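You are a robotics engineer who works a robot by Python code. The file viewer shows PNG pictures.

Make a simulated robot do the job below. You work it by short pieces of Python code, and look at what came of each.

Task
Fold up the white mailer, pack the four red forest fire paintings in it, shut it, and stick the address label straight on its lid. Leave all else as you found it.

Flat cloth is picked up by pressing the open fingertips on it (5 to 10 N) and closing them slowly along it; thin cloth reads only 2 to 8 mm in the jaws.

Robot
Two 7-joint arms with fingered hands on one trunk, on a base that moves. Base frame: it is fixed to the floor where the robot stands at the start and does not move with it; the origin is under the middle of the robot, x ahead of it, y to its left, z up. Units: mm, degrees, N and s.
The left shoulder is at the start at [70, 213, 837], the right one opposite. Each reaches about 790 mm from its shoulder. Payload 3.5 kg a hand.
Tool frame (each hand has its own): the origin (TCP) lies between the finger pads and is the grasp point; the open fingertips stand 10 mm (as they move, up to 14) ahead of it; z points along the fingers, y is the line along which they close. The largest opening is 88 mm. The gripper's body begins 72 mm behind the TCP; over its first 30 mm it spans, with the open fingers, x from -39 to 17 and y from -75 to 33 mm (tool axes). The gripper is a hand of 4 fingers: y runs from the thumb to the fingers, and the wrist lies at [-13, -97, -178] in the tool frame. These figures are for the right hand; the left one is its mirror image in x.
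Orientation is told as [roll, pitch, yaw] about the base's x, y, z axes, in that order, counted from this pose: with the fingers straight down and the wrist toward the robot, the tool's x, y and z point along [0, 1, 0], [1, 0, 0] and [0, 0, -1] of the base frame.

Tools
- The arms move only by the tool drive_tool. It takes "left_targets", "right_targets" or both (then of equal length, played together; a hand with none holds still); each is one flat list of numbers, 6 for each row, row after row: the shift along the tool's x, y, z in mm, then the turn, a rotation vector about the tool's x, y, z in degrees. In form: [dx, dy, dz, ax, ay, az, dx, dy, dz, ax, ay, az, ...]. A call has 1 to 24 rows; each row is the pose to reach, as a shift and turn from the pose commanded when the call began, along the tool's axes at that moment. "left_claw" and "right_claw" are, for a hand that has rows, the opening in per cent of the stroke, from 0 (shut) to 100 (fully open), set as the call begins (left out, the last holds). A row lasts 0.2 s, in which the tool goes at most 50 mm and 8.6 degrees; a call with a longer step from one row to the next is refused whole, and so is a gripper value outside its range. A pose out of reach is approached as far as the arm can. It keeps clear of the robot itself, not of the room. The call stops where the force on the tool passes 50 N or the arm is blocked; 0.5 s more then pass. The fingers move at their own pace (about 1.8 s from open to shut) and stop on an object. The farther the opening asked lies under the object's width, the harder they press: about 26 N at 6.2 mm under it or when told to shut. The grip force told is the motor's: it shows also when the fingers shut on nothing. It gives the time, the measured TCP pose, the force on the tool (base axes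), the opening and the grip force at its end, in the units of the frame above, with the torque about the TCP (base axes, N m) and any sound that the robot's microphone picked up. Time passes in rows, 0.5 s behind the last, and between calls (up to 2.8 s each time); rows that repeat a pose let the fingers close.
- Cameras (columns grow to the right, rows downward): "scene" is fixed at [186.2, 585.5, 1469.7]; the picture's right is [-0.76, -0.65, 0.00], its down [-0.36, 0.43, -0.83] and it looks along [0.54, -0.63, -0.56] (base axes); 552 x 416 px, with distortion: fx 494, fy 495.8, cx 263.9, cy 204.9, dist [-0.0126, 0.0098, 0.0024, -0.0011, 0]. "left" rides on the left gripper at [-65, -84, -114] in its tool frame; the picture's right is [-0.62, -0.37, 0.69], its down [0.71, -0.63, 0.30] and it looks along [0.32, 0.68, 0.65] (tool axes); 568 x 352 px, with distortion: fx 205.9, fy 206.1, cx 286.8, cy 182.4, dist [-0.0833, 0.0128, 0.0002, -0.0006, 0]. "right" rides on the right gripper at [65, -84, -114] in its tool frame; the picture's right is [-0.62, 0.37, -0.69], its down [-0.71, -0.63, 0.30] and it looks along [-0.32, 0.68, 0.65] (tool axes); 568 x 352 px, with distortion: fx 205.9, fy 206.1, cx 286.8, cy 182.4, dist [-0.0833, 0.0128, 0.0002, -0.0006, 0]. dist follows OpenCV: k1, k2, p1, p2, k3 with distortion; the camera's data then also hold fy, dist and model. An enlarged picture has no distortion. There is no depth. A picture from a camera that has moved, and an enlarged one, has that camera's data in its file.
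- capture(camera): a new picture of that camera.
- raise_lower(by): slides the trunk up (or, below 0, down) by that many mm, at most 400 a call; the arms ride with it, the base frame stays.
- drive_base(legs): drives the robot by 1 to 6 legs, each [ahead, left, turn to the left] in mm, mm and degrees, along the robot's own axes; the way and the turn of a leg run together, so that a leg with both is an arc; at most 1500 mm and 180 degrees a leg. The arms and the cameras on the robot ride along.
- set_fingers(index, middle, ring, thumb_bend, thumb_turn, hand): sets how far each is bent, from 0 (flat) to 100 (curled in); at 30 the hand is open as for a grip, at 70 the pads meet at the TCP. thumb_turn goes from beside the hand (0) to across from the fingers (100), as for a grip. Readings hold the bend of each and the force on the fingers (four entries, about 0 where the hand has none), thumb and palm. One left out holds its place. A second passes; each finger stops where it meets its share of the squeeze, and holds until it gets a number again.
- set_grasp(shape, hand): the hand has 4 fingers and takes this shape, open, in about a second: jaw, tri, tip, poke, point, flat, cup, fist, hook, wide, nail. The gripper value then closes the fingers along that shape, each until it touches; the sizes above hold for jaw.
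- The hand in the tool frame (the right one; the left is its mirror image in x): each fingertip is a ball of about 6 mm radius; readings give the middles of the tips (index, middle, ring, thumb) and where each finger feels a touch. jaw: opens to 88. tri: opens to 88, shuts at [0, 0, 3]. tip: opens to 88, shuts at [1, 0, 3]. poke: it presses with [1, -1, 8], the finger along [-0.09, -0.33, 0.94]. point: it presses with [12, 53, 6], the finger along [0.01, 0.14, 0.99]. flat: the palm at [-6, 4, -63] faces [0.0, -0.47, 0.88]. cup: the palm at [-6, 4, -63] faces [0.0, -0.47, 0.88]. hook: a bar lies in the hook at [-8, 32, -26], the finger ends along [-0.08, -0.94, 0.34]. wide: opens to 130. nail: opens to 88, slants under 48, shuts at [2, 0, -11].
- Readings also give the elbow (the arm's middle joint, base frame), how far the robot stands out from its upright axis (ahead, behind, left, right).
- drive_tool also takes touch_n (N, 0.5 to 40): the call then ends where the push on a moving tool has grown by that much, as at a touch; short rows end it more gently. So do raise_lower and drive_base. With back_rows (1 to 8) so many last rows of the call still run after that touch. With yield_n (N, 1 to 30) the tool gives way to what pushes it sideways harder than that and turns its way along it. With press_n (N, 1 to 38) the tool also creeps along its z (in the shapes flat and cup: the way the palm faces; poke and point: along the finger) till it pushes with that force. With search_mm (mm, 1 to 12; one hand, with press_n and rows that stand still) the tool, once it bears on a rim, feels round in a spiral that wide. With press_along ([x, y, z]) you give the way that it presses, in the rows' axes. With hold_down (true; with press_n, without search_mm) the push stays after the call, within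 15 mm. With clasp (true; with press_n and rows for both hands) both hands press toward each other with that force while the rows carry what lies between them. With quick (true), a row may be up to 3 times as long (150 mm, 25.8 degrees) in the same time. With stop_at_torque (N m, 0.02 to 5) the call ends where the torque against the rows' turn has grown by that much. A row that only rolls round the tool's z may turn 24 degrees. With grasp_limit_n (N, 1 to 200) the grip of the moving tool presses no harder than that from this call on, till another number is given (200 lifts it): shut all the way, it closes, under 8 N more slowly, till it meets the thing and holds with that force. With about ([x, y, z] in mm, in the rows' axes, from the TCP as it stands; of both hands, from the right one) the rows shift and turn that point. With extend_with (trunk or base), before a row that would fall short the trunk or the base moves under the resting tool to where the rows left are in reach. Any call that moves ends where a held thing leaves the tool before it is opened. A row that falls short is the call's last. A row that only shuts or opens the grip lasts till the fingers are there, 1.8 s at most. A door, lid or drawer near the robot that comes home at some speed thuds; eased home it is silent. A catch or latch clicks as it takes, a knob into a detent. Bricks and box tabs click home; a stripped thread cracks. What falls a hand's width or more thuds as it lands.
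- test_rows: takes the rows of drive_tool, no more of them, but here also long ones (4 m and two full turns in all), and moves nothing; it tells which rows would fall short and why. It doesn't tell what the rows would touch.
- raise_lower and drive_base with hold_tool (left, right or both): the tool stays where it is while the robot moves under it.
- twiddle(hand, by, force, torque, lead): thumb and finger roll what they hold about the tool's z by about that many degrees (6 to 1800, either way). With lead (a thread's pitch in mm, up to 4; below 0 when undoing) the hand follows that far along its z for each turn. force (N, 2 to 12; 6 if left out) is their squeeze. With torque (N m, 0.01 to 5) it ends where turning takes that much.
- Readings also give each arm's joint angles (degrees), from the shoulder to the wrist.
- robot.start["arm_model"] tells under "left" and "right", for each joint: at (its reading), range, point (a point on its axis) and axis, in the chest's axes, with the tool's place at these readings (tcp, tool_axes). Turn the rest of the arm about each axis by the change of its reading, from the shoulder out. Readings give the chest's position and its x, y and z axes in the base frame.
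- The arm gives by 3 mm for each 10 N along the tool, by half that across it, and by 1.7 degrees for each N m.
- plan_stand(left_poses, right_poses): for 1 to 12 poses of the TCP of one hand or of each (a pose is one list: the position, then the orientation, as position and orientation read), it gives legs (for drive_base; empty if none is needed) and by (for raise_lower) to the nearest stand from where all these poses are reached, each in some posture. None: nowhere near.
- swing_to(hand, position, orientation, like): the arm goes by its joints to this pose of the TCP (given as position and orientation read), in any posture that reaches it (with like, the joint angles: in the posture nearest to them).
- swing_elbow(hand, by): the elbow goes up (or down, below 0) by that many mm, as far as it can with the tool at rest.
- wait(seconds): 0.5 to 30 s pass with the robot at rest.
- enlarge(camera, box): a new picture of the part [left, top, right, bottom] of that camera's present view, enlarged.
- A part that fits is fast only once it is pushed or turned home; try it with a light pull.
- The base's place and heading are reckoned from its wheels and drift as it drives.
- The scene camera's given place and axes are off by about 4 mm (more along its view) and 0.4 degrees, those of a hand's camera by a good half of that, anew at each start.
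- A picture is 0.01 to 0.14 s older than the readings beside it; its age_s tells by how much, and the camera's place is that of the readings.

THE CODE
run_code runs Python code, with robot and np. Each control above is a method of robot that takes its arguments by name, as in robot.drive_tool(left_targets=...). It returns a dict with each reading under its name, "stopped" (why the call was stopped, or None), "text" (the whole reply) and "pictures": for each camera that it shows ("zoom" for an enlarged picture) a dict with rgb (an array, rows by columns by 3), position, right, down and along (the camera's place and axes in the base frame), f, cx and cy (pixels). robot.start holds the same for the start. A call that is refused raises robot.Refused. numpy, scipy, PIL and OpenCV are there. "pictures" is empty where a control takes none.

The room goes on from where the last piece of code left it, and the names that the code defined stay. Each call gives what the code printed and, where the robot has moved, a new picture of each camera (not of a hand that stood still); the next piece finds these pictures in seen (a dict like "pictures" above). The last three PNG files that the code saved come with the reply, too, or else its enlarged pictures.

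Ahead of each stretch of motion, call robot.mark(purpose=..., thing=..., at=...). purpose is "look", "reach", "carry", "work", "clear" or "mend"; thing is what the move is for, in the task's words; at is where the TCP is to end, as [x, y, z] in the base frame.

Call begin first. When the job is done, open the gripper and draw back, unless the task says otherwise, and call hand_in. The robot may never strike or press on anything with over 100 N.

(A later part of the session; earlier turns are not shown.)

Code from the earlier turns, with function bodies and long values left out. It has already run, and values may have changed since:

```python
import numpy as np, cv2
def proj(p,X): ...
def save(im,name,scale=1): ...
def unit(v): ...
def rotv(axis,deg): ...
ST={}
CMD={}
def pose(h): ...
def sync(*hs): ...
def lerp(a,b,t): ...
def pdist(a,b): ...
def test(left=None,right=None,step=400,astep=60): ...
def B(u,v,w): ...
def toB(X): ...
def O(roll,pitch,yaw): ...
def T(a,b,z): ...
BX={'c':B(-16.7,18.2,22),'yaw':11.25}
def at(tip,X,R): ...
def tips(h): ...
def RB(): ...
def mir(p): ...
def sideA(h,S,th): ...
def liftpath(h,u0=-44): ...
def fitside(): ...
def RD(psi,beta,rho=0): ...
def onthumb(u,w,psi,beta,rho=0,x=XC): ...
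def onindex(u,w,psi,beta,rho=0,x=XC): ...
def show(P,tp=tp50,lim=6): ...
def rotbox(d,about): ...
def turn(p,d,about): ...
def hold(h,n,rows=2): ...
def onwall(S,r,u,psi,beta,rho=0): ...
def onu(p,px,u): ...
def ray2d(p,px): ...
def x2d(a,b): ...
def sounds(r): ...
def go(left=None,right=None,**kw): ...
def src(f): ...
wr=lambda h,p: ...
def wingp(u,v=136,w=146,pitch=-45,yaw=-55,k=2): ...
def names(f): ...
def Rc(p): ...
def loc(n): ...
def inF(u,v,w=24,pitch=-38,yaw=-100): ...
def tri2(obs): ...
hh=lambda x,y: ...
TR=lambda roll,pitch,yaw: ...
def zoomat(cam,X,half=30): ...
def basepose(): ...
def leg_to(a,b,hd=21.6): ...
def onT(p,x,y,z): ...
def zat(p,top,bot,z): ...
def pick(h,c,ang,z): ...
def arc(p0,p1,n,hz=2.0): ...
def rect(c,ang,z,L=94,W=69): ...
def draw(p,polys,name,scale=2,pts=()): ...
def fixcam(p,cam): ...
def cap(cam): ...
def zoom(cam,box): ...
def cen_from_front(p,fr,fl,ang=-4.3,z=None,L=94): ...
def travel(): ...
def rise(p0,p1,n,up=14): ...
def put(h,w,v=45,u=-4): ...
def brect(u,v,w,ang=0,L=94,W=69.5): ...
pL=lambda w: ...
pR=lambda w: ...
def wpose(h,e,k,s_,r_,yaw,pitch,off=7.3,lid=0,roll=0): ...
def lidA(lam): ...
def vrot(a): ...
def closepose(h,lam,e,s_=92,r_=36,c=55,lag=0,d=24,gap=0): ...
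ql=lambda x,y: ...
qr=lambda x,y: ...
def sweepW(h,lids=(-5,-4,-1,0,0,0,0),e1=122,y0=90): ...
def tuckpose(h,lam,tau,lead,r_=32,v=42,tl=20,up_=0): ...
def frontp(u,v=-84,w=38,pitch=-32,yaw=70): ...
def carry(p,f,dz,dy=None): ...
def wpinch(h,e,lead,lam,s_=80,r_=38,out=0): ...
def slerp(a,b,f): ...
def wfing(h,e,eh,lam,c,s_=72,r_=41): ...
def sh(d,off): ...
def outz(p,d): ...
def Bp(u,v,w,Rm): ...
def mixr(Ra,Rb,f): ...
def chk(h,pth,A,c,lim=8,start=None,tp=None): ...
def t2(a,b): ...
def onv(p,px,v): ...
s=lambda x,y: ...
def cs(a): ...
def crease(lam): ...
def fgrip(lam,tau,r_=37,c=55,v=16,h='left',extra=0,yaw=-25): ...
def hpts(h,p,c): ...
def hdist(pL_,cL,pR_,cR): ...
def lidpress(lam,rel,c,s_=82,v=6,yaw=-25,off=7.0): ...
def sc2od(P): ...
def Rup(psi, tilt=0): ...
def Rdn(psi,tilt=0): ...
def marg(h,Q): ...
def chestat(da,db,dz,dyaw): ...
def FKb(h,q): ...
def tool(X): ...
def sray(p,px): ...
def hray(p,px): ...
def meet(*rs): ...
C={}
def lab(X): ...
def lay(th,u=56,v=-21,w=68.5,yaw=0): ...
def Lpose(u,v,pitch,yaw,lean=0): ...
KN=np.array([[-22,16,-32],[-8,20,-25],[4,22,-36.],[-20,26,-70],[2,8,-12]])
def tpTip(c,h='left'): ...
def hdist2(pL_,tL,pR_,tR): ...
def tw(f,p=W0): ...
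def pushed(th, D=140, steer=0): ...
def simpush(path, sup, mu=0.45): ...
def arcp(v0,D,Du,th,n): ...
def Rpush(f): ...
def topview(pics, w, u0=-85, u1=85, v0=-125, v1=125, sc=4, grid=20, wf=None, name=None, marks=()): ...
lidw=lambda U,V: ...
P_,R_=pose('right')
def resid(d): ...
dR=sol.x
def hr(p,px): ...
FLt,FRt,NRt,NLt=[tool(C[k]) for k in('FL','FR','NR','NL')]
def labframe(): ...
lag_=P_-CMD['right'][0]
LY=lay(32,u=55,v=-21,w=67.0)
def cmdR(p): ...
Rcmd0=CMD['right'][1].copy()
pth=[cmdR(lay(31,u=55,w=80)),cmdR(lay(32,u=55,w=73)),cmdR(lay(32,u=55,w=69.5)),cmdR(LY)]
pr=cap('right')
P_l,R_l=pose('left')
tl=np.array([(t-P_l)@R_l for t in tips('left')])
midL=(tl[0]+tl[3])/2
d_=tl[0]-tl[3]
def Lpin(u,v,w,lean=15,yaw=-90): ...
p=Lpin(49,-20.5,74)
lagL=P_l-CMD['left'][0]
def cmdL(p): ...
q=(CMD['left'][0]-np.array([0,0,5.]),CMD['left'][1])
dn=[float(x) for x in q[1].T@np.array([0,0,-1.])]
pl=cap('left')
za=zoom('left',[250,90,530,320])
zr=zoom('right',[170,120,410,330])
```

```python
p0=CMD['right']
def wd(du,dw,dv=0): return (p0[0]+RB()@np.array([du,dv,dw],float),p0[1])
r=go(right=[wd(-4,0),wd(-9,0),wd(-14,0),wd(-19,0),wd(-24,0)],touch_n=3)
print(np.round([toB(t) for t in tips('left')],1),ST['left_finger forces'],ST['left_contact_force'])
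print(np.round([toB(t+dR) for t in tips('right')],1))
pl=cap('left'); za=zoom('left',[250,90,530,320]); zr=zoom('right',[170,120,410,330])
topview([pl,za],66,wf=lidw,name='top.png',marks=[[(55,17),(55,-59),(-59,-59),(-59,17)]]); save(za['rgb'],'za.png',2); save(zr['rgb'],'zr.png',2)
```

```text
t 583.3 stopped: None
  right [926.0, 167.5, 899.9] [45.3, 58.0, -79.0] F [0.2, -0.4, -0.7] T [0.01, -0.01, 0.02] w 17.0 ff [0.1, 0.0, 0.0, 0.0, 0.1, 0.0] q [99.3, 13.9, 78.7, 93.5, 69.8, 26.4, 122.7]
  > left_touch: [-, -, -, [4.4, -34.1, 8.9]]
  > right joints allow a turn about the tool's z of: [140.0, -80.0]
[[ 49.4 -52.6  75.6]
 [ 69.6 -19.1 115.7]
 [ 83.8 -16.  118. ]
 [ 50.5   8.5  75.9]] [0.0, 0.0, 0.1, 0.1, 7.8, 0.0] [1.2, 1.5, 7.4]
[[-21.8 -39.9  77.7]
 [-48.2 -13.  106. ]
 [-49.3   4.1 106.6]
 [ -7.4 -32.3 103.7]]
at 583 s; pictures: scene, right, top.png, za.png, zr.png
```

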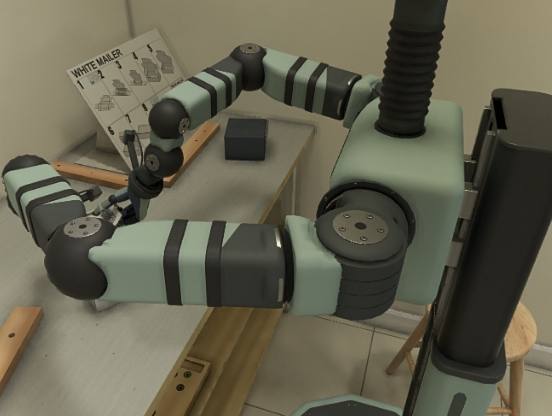

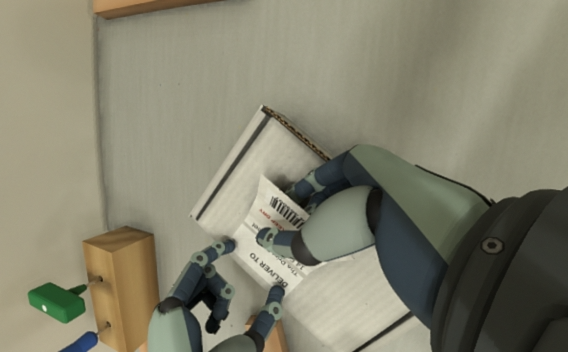

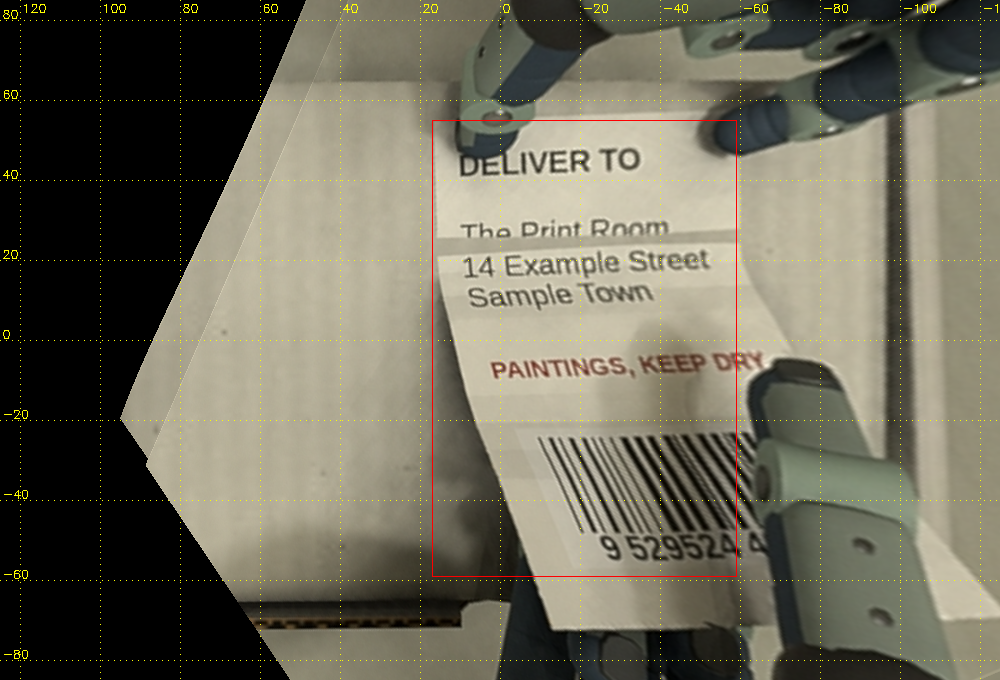

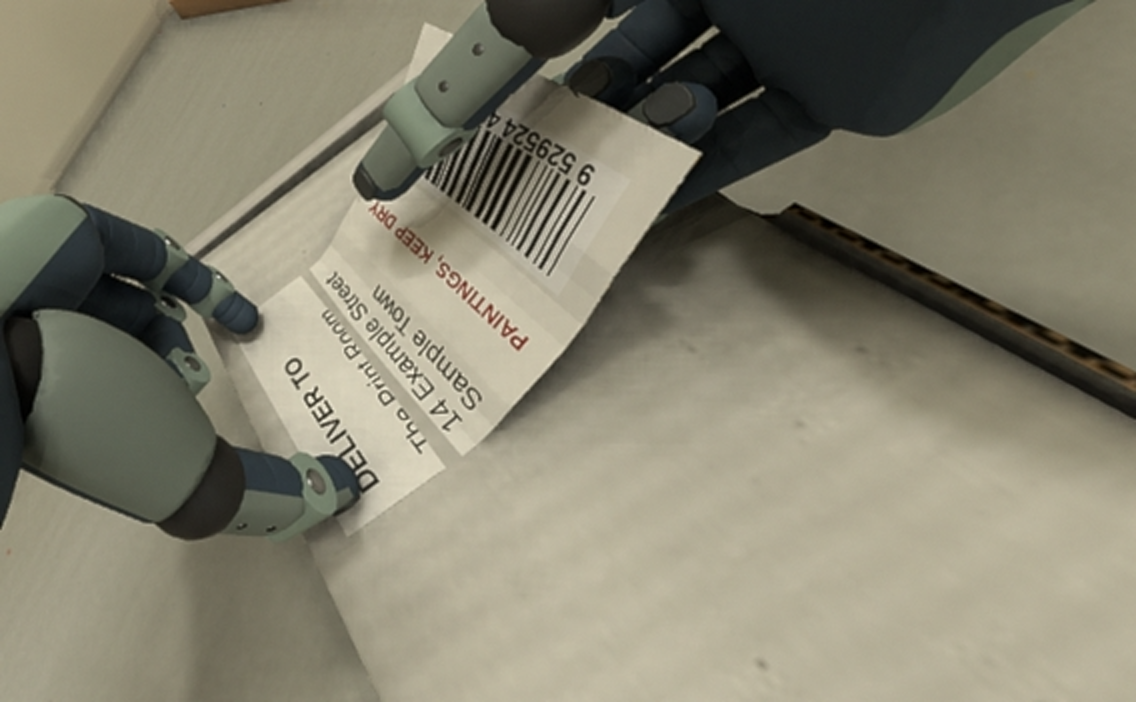

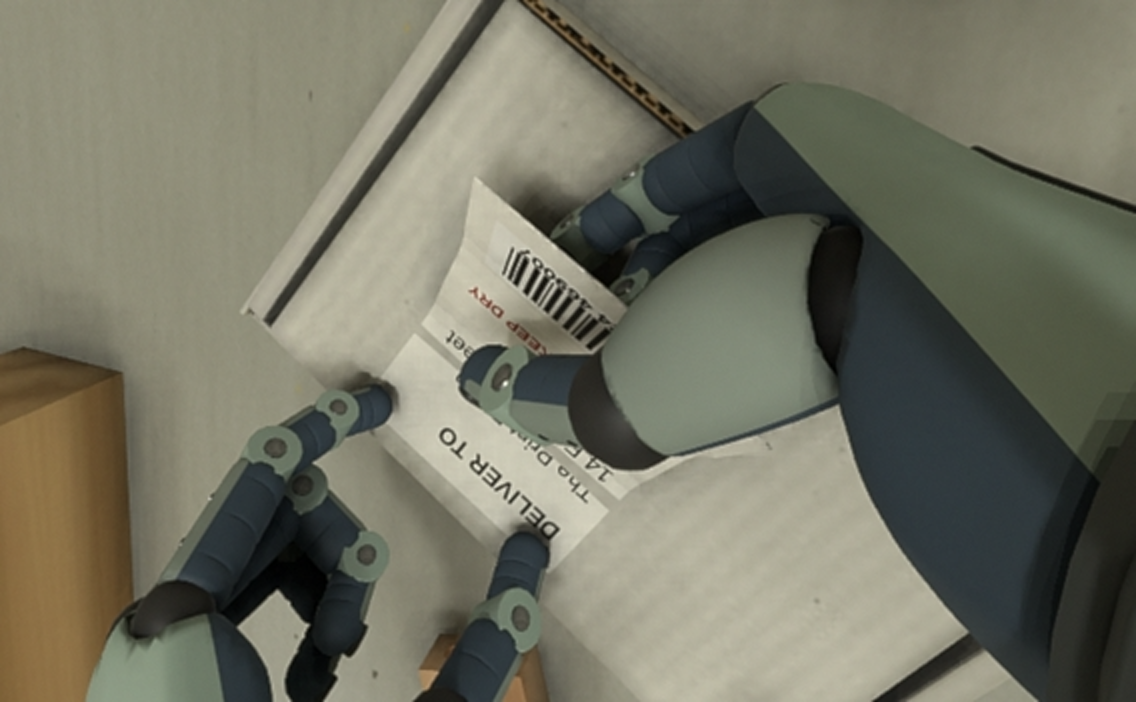

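```python
r=go(right=[wd(-31,1),wd(-39,3),wd(-47,5),wd(-55,6),wd(-63,7),wd(-72,7),wd(-84,8),wd(-96,10)])
print(np.round([toB(t) for t in tips('left')],1),ST['left_finger forces'],ST['left_contact_force'])
print(np.round([toB(t+dR) for t in tips('right')],1))
pl=cap('left'); za=zoom('left',[250,100,500,310]); zr=zoom('right',[150,160,390,350])
topview([pl,za],66,wf=lidw,name='top.png',marks=[[(55,17),(55,-59),(-59,-59),(-59,17)]]); save(za['rgb'],'za.png',2); save(zr['rgb'],'zr.png',2)
```

```text
t 586.1 stopped: None
  right [907.7, 97.8, 908.6] [45.3, 58.0, -79.0] F [-0.5, 0.8, 0.0] T [0.01, -0.01, -0.03] w 17.0 ff [0.0, 0.0, 0.0, 0.1, 0.0, 0.1] q [107.4, 24.7, 72.1, 112.4, 68.6, 25.2, 130.9]
  > left_touch: [-, -, -, [5.4, -33.9, 9.2]]
  > right joints allow a turn about the tool's z of: [130.0, -60.0]
[[ 50.3 -52.9  74.9]
 [ 68.8 -19.4 115.5]
 [ 82.9 -16.3 117.8]
 [ 50.2   8.5  75.5]] [0.1, 0.1, 0.0, 0.1, 8.4, 0.1] [0.0, 0.6, 8.3]
[[ -93.8  -39.6   86.4]
 [-120.3  -12.7  114.7]
 [-121.3    4.4  115.3]
 [ -79.5  -32.   112.4]]
at 586 s; pictures: scene, right, top.png, za.png, zr.png
```

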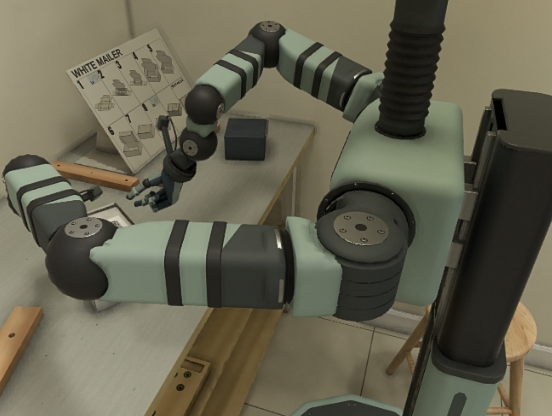

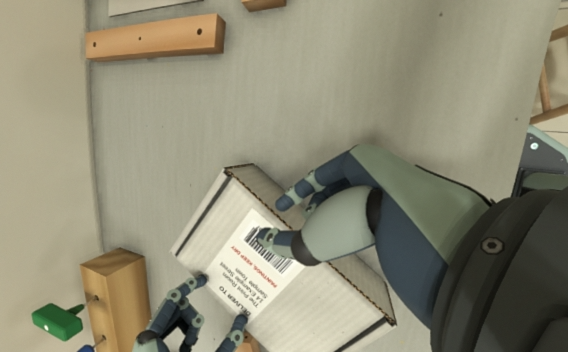

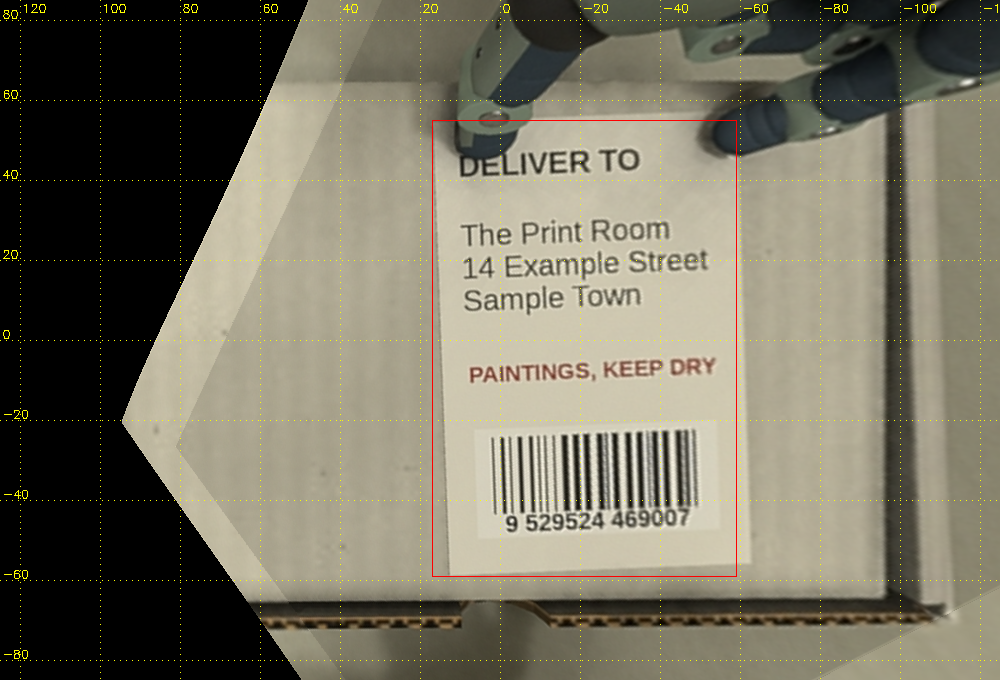

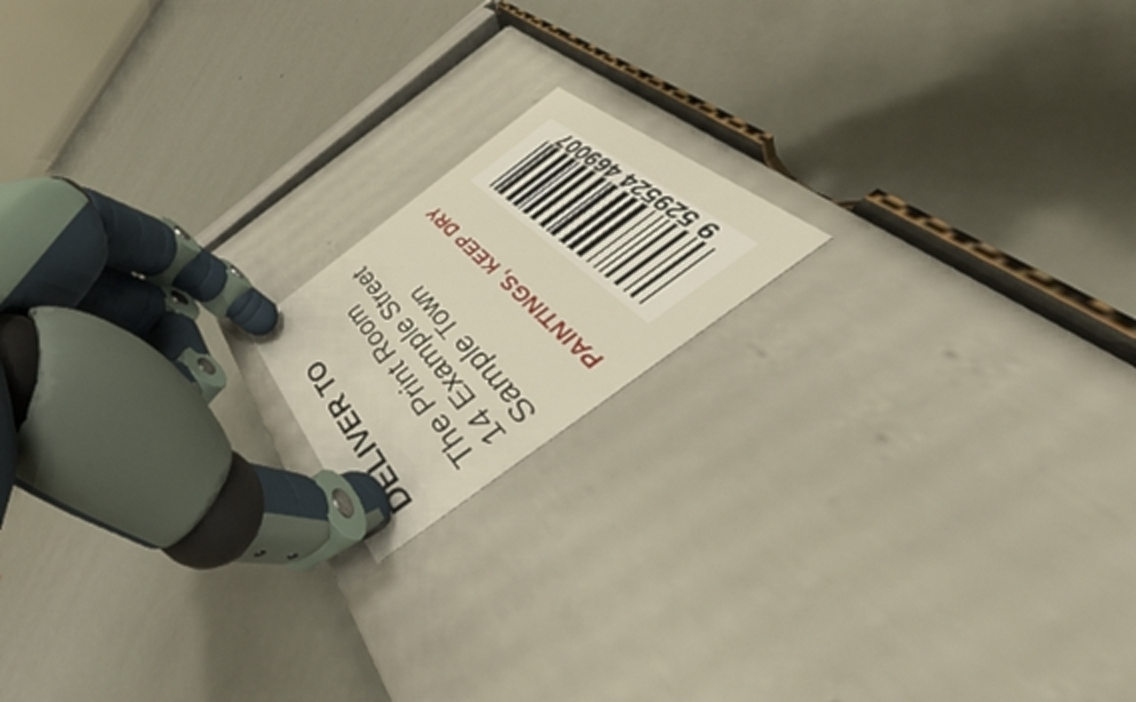

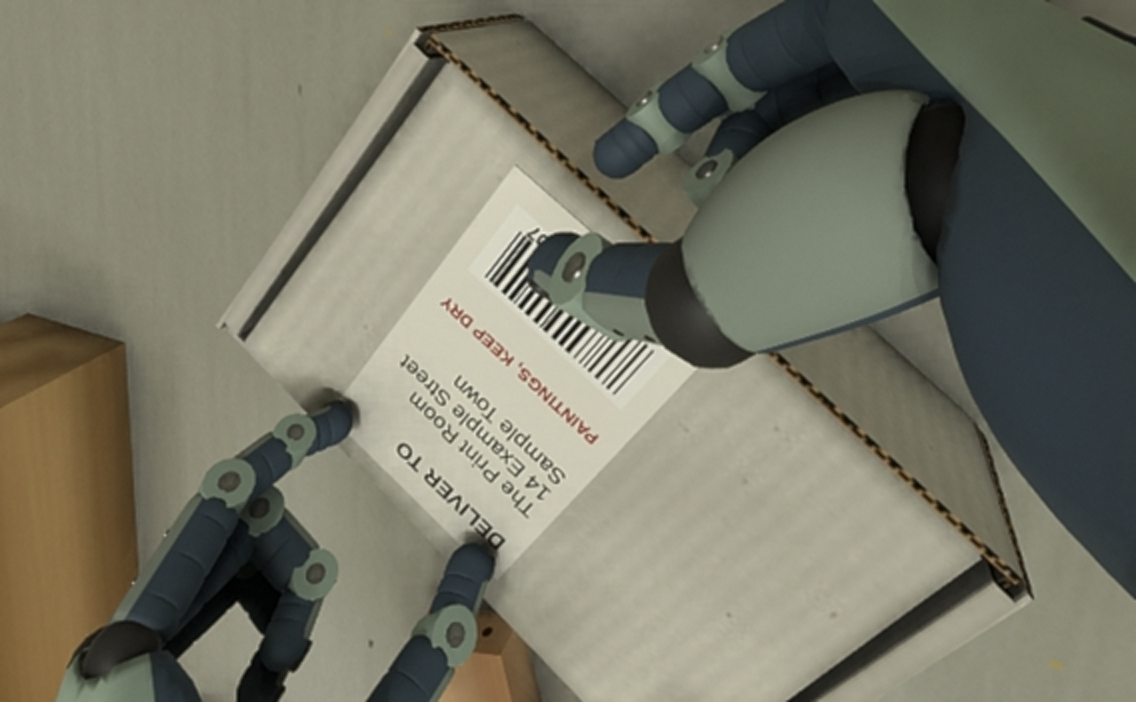

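```python
pr0=CMD['right']
RE=(T(800,-420,965),rotv([0,0,1],-8)@pr0[1])
pathR=[(pr0[0]+RB()@np.array([-28,-8,16.]),pr0[1]),lerp((pr0[0]+RB()@np.array([-28,-8,16.]),pr0[1]),RE,.55),RE]
t=test(right=pathR)
robot.mark(purpose='clear',thing='address label',at=[float(x) for x in RE[0]])
r=go(right=pathR,right_claw=70,quiet=True)
# left: level the two tips, then stroke
P_l,R_l=pose('left'); sync('left'); base=(P_l-np.array([0,0,2.5]),R_l); CMD['left']=base
tl=np.array([(t-P_l)@R_l for t in tips('left')]); th_=base[0]+base[1]@tl[3]
Rlv=rotv(RB()[:,0],2.2); lv=(th_+Rlv@(base[0]-th_),Rlv@base[1])
print('index dw',((lv[0]+lv[1]@tl[0])-(base[0]+base[1]@tl[0]))[2])
def sh_(p,du,dv): return (p[0]+RB()@np.array([du,dv,du*.028]),p[1])
dn=[float(x) for x in base[1].T@np.array([0,0,-1.])]
rows=[lv,lv,lv]+[sh_(lv,du,du*.028) for du in np.linspace(-6,-102,11)]+[sh_(lv,-102,-2.9)]
t=test(left=rows[-1:]); print(hdist2(rows[-1],tpTip(55),CMD['right'],tpTip(70,'right')))
robot.mark(purpose='work',thing='address label, smoothed on',at=[float(x) for x in rows[-1][0]])
r=go(left=rows,press_n=9,press_along=dn)
print(np.round([toB(t) for t in tips('left')],1),ST['left_finger forces'],ST['left_contact_force'])
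pl=cap('left'); pr=cap('right'); zr=zoomat('right',B(0,0,66),55)
topview([pr,zr],71,wf=lambda U,V:lidw(U,V)+5,name='top.png',marks=[[(55,17),(55,-59),(-59,-59),(-59,17)]]); save(zr['rgb'],'zr.png',2); save(pl['rgb'],'oL.png',2)
```

```text
every row is in reach
right fingertips at the last pose, as now bent (base frame): [[903.0, -101.0, 951.0], [866.0, -115.0, 980.0], [851.0, -110.0, 979.0], [900.0, -85.0, 977.0]]
index dw -2.352344079270324
every row is in reach
left fingertips at the last pose, as now bent (base frame): [[936.0, 128.0, 870.0], [910.0, 154.0, 910.0], [911.0, 168.0, 913.0], [877.0, 143.0, 873.0]]
(189, 'cam', 'thumb2')
t 591.3 stopped: None
  left [907.4, 134.9, 879.5] [-15.3, 1.1, -14.1] F [-4.3, 2.8, 10.7] T [-0.06, -0.3, 0.07] w 47.2 ff [11.2, 0.1, 0.0, 0.1, 0.0, 0.0] q [91.1, 18.9, 88.1, 78.4, 50.1, 1.8, -60.7]
  > left_touch: [[4.1, 30.7, 9.4], -, -, -]
  > left joints allow a turn about the tool's z of: [70.0, -80.0]
[[-53.6 -54.2  73. ]
 [-35.4 -22.5 113.6]
 [-21.2 -19.3 115.9]
 [-54.3   7.4  75.3]] [11.2, 0.1, 0.0, 0.1, 0.0, 0.0] [-4.3, 2.8, 10.7]
Traceback (most recent call last):
  File "code365", line 19, in <module>
    pl=cap('left'); pr=cap('right'); zr=zoomat('right',B(0,0,66),55)
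                                        ~~~~~~^^^^^^^^^^^^^^^^^^^^^^
  File "code227", line 3, in zoomat
    return zoom(cam,[int(c[0]-hx),int(c[1]-half),int(c[0]+hx),int(c[1]+half)])
  File "code236", line 8, in zoom
    def zoom(cam,box): return fixcam(_zoom0(cam,box),cam)
                                     ~~~~~~^^^^^^^^^
Refused: 410 is not a number from 0 to 352
at 591 s; pictures: scene, right, left
```

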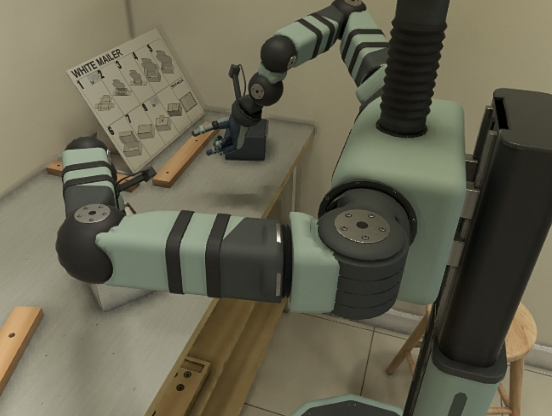

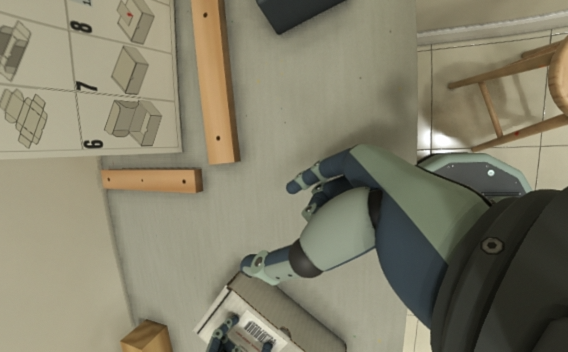

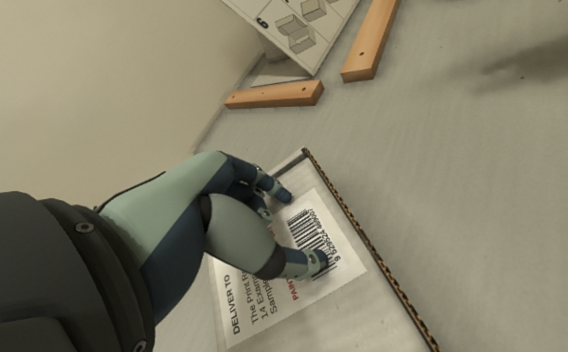

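```python
za=zoom('left',[195,140,455,352]); save(za['rgb'],'za.png',2)
topview([pl,za],66,u0=-120,u1=80,v0=-140,v1=110,name='top.png');
```

```text
Traceback (most recent call last):
  File "code366", line 2, in <module>
    topview([pl,za],66,u0=-120,u1=80,v0=-140,v1=110,name='top.png');
    ~~~~~~~^^^^^^^^^^^^^^^^^^^^^^^^^^^^^^^^^^^^^^^^^^^^^^^^^^^^^^^^
  File "code355", line 12, in topview
    y=int((u1-u)*sc); out[y,::6]=(255,255,0); cv2.putText(out,str(u),(2,y-2),0,.4,(255,255,0),1)
                      ~~~^^^^^^^
IndexError: index 800 is out of bounds for axis 0 with size 800
at 591 s; pictures: za.png
```

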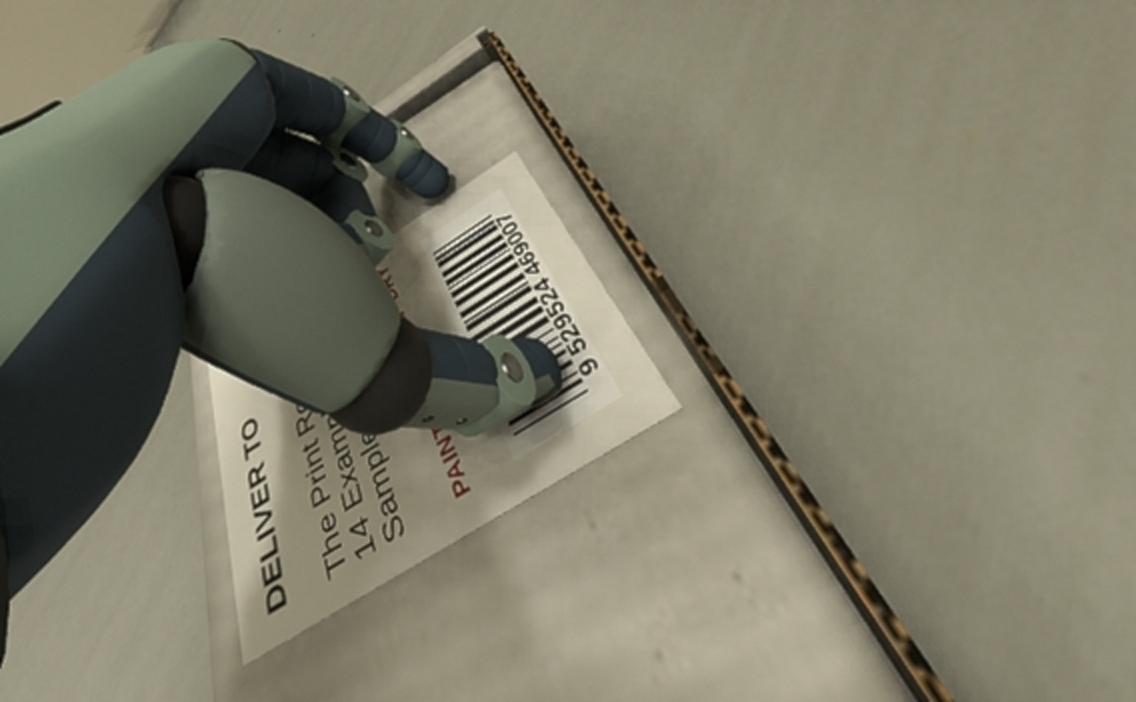

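```python
topview([pl,za],66,u0=-118,u1=80,v0=-138,v1=110,name='top.png');
```

```text
at 591 s; pictures: top.png
```

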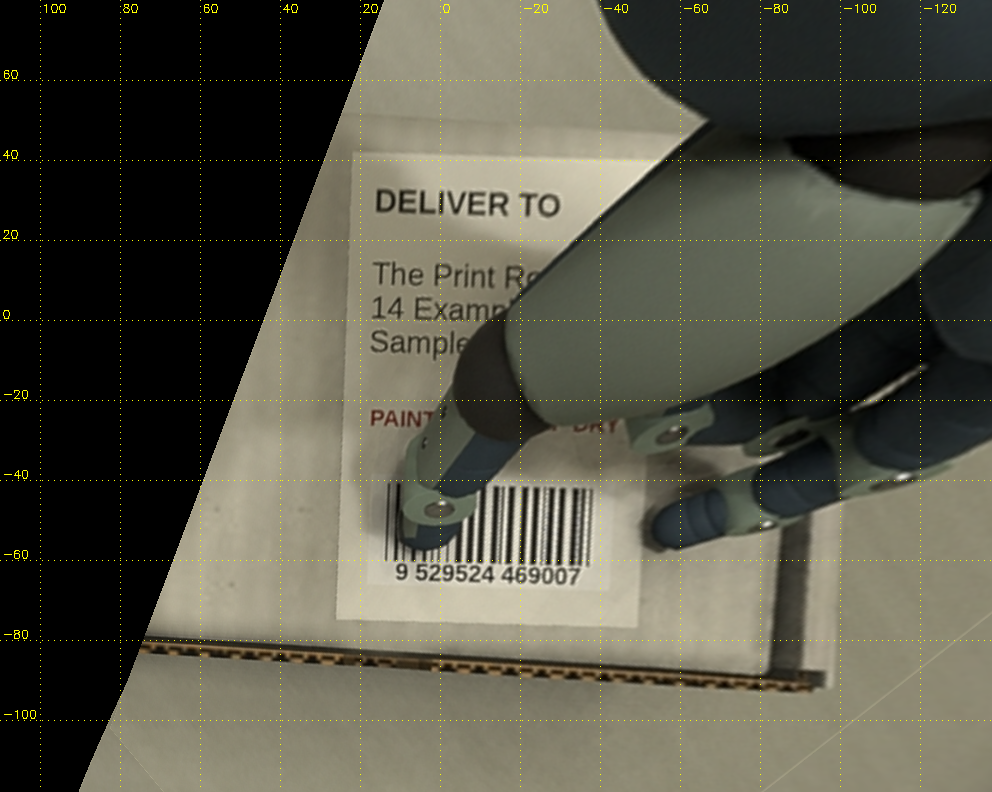

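```python
BX['c']=B(-17.7,10.4,0); BX['yaw']-=3.5
P_l,R_l=pose('left'); CMD['left']=(P_l-np.array([0,0,3.2]),R_l)
Rs=rotv(RB()[:,0],0.9)@vrot(10)@O(0,0,-88.4)
def onlab(x,y,dw=0):
    c_,s_=cs(1.6); u=0.5+x*c_-y*s_; v=-24+x*s_+y*c_
    return at(np.array([0,0,3.6]),B(u,v,75.0+u*.028+dw),Rs)
robot.mark(purpose='work',thing='address label, smoothed on',at=[float(x) for x in onlab(50,24)[0]])
r=go(left=[(P_l+np.array([0,0,5.]),R_l),(P_l+np.array([0,0,9.]),R_l)],quiet=True)
a0=CMD['left']; b0=onlab(-50,-24,4)
r=go(left=[lerp(a0,b0,f) for f in(.15,.4,.65,.85,1)],left_claw=5,quiet=True)
print(np.round([toB(t) for t in tips('left')],1))
dn=[float(x) for x in CMD['left'][1].T@np.array([0,0,-1.])]
e_=pose('left')[0]-CMD['left'][0]; e_[2]=0; print(e_@RB())
def lb(x,y,dw=0): p=onlab(x,y,dw); return (p[0]-e_,p[1])
rows=[lb(-50,-24,-1)]*3+[lb(x,-24,-1) for x in(-42,-28,-12,4,20,36,50)]+[lb(50,-12,-1),lb(50,0,-1)]+[lb(x,0,-1) for x in(38,22,6,-10,-26,-40,-51)]
r=go(left=rows,press_n=7,press_along=dn)
print(np.round([toB(t) for t in tips('left')],1),ST['left_finger forces'],ST['left_contact_force'])
pl=cap('left'); za=zoom('left',[195,140,455,352])
topview([pl,za],66,wf=lidw,name='top.png',marks=[[(57,15.5),(59,-60),(-55,-63.2),(-57.5,12.3)]]);
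```

```text
off left 3.3 0.9
  resync left
  resync left
[[-47.1 -57.2  77.2]
 [-31.5 -46.  118.9]
 [-17.3 -42.7 123.5]
 [-46.9 -39.9  79.4]]
[0. 0. 0.]
t 598.7 stopped: None
  left [890.2, 121.8, 876.5] [-9.5, 1.2, -16.5] F [-0.8, 1.4, 5.7] T [0.02, 0.03, 0.02] w 7.0 ff [1.1, 0.0, 0.0, 0.0, 4.5, 0.0] q [95.6, 18.3, 82.5, 86.1, 49.4, 5.6, -56.7]
  > left_touch: [[3.6, 7.7, 9.3], -, -, [4.9, -10.1, 9.1]]
  > left joints allow a turn about the tool's z of: [90.0, -80.0]
[[-52.7 -31.8  70.9]
 [-36.2 -22.2 111.6]
 [-23.3 -19.2 116. ]
 [-51.8 -16.3  72.1]] [1.1, 0.0, 0.0, 0.0, 4.5, 0.0] [-0.8, 1.4, 5.7]
at 599 s; pictures: scene, left, top.png
```

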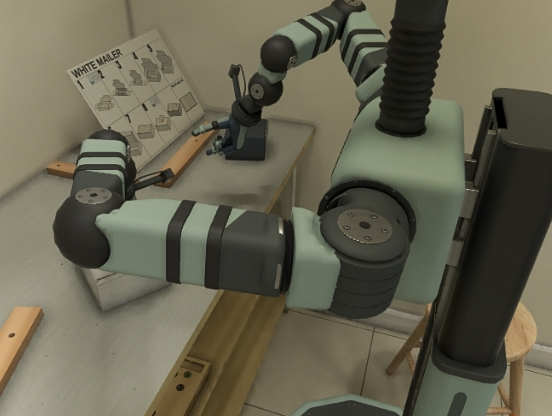

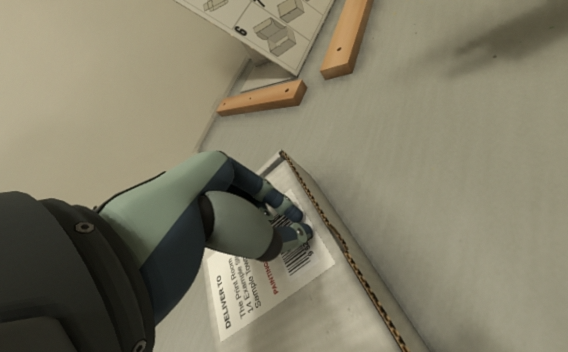

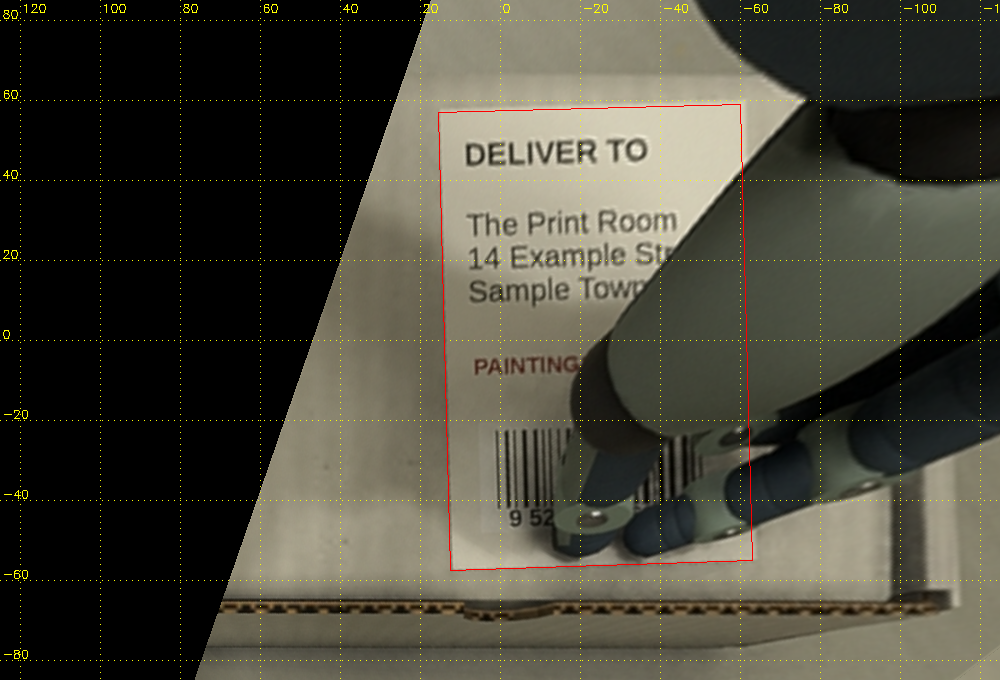

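```python
rows=[lb(-51,12,-1),lb(-51,24,-1),lb(-51,24,-1)]+[lb(x,24,-1) for x in(-42,-28,-12,4,20,36,50,50)]
r=go(left=rows,press_n=7.5,press_along=dn)
print(np.round([toB(t) for t in tips('left')],1),ST['left_finger forces'],ST['left_contact_force'])
pl=cap('left'); za=zoom('left',[270,130,530,352])
topview([pl,za],66,wf=lidw,name='top.png',marks=[[(57,15.5),(59,-60),(-55,-63.2),(-57.5,12.3)]]); save(za['rgb'],'za.png',2)
```

```text
t 601.4 stopped: None
  left [897.2, 225.7, 879.6] [-10.2, 1.1, -16.8] F [-1.0, -3.4, 7.3] T [-0.03, -0.01, -0.03] w 7.1 ff [4.9, 0.0, 0.0, 0.0, 5.0, 0.1] q [97.2, 28.2, 78.7, 80.2, 45.8, -5.8, -68.1]
  > left_touch: [[2.3, 3.8, 7.3], -, -, [1.1, -4.7, 6.9]]
  > left joints allow a turn about the tool's z of: [70.0, -90.0]
[[ 47.7  -4.7  74.5]
 [ 64.    3.6 118.4]
 [ 79.    5.1 121.8]
 [ 46.    5.3  76.6]] [4.9, 0.0, 0.0, 0.0, 5.0, 0.1] [-1.0, -3.4, 7.3]
at 601 s; pictures: scene, left, top.png, za.png
```

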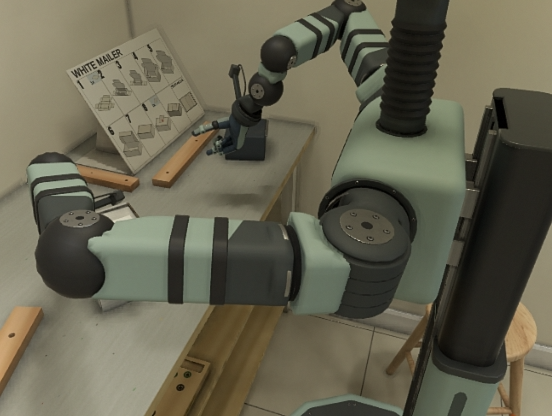

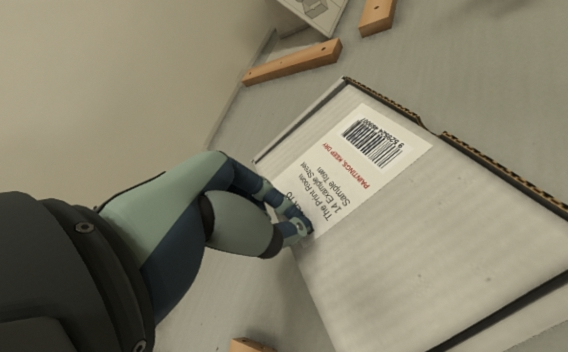

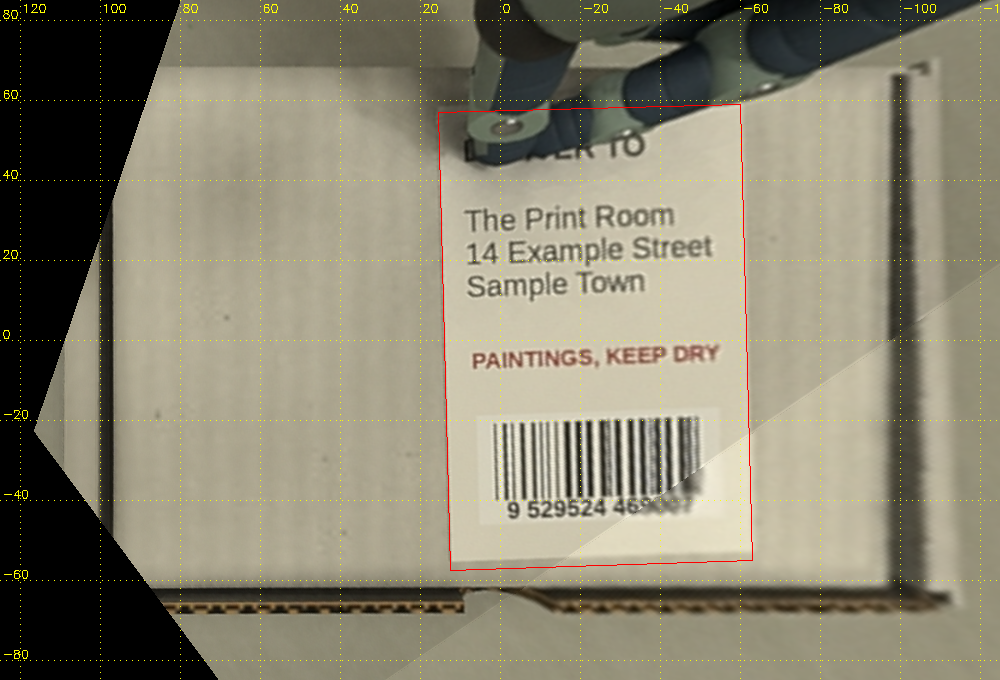

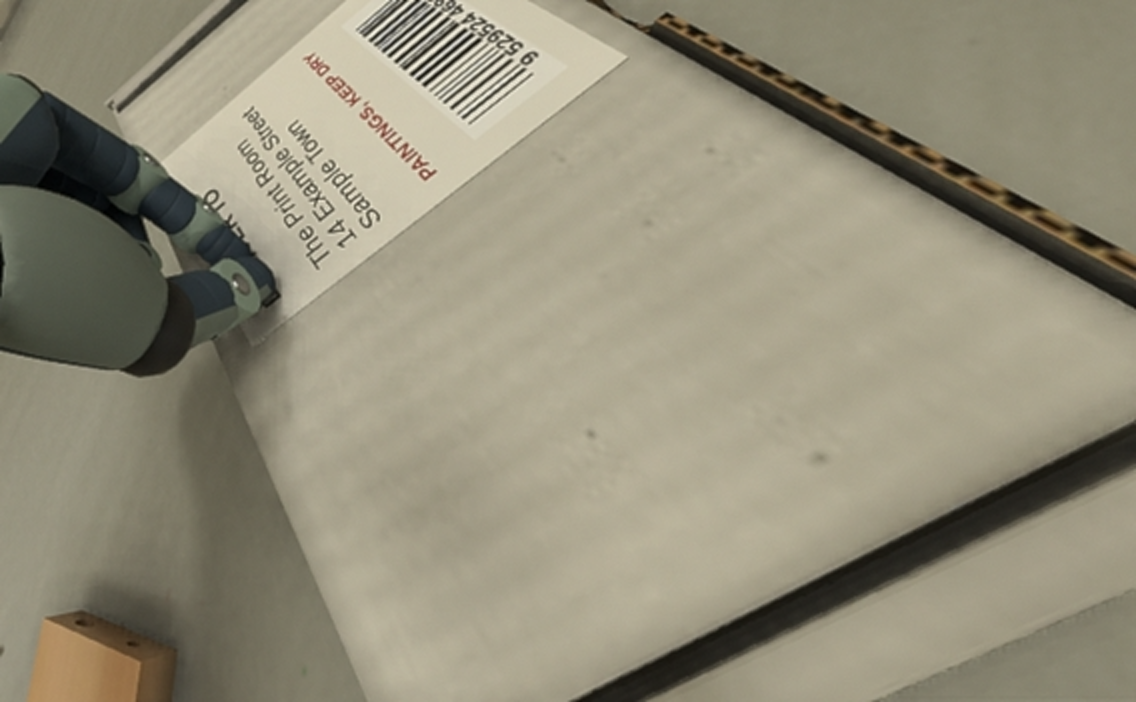

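```python
P_l,R_l=pose('left'); CMD['left']=(P_l-np.array([0,0,2.3]),R_l)
LE=(T(830,110,990),rotv([0,0,1],-12)@R_l)
a1=(P_l+np.array([0,0,10.]),R_l); a2=(P_l+np.array([0,0,45.])+T(-4,12,0)-T(0,0,0),R_l)
pathL=[a1,a2,(T(880,-10,970),mixr(R_l,LE[1],.5)),LE]
t=test(left=pathL)
robot.mark(purpose='clear',thing='white mailer',at=[float(x) for x in LE[0]])
r=go(left=pathL[:2],quiet=True)
r=go(left=pathL[2:],left_claw=100)
ps=cap('scene'); save(ps['rgb'],'S.png',2)
zs=zoom('scene',[45,200,180,320]); save(zs['rgb'],'zs.png',2)
pl=cap('left'); c_=proj(pl,B(0,0,50)[None])[0]; print(c_)
za=zoomat('left',B(0,0,50),62); save(za['rgb'],'za.png',2)
```

```text
every row is in reach
left fingertips at the last pose, as now bent (base frame): [[733.0, 404.0, 987.0], [735.0, 422.0, 1030.0], [740.0, 436.0, 1035.0], [724.0, 408.0, 989.0]]
t 605.1 stopped: None
  left [730.5, 410.1, 991.0] [-10.3, 0.8, -28.7] F [-0.2, -0.4, 0.2] T [-0.01, 0.02, -0.03] w 82.3 ff [0.0, 0.0, 0.0, 0.1, 0.1, 0.0] q [118.7, 62.1, 74.2, 89.7, 65.5, -33.2, -97.7]
  > left joints allow a turn about the tool's z of: [180.0, -200.0]
  resync left
[332.27375972 102.54137139]
at 605 s; pictures: scene, left, S.png, zs.png, za.png
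```

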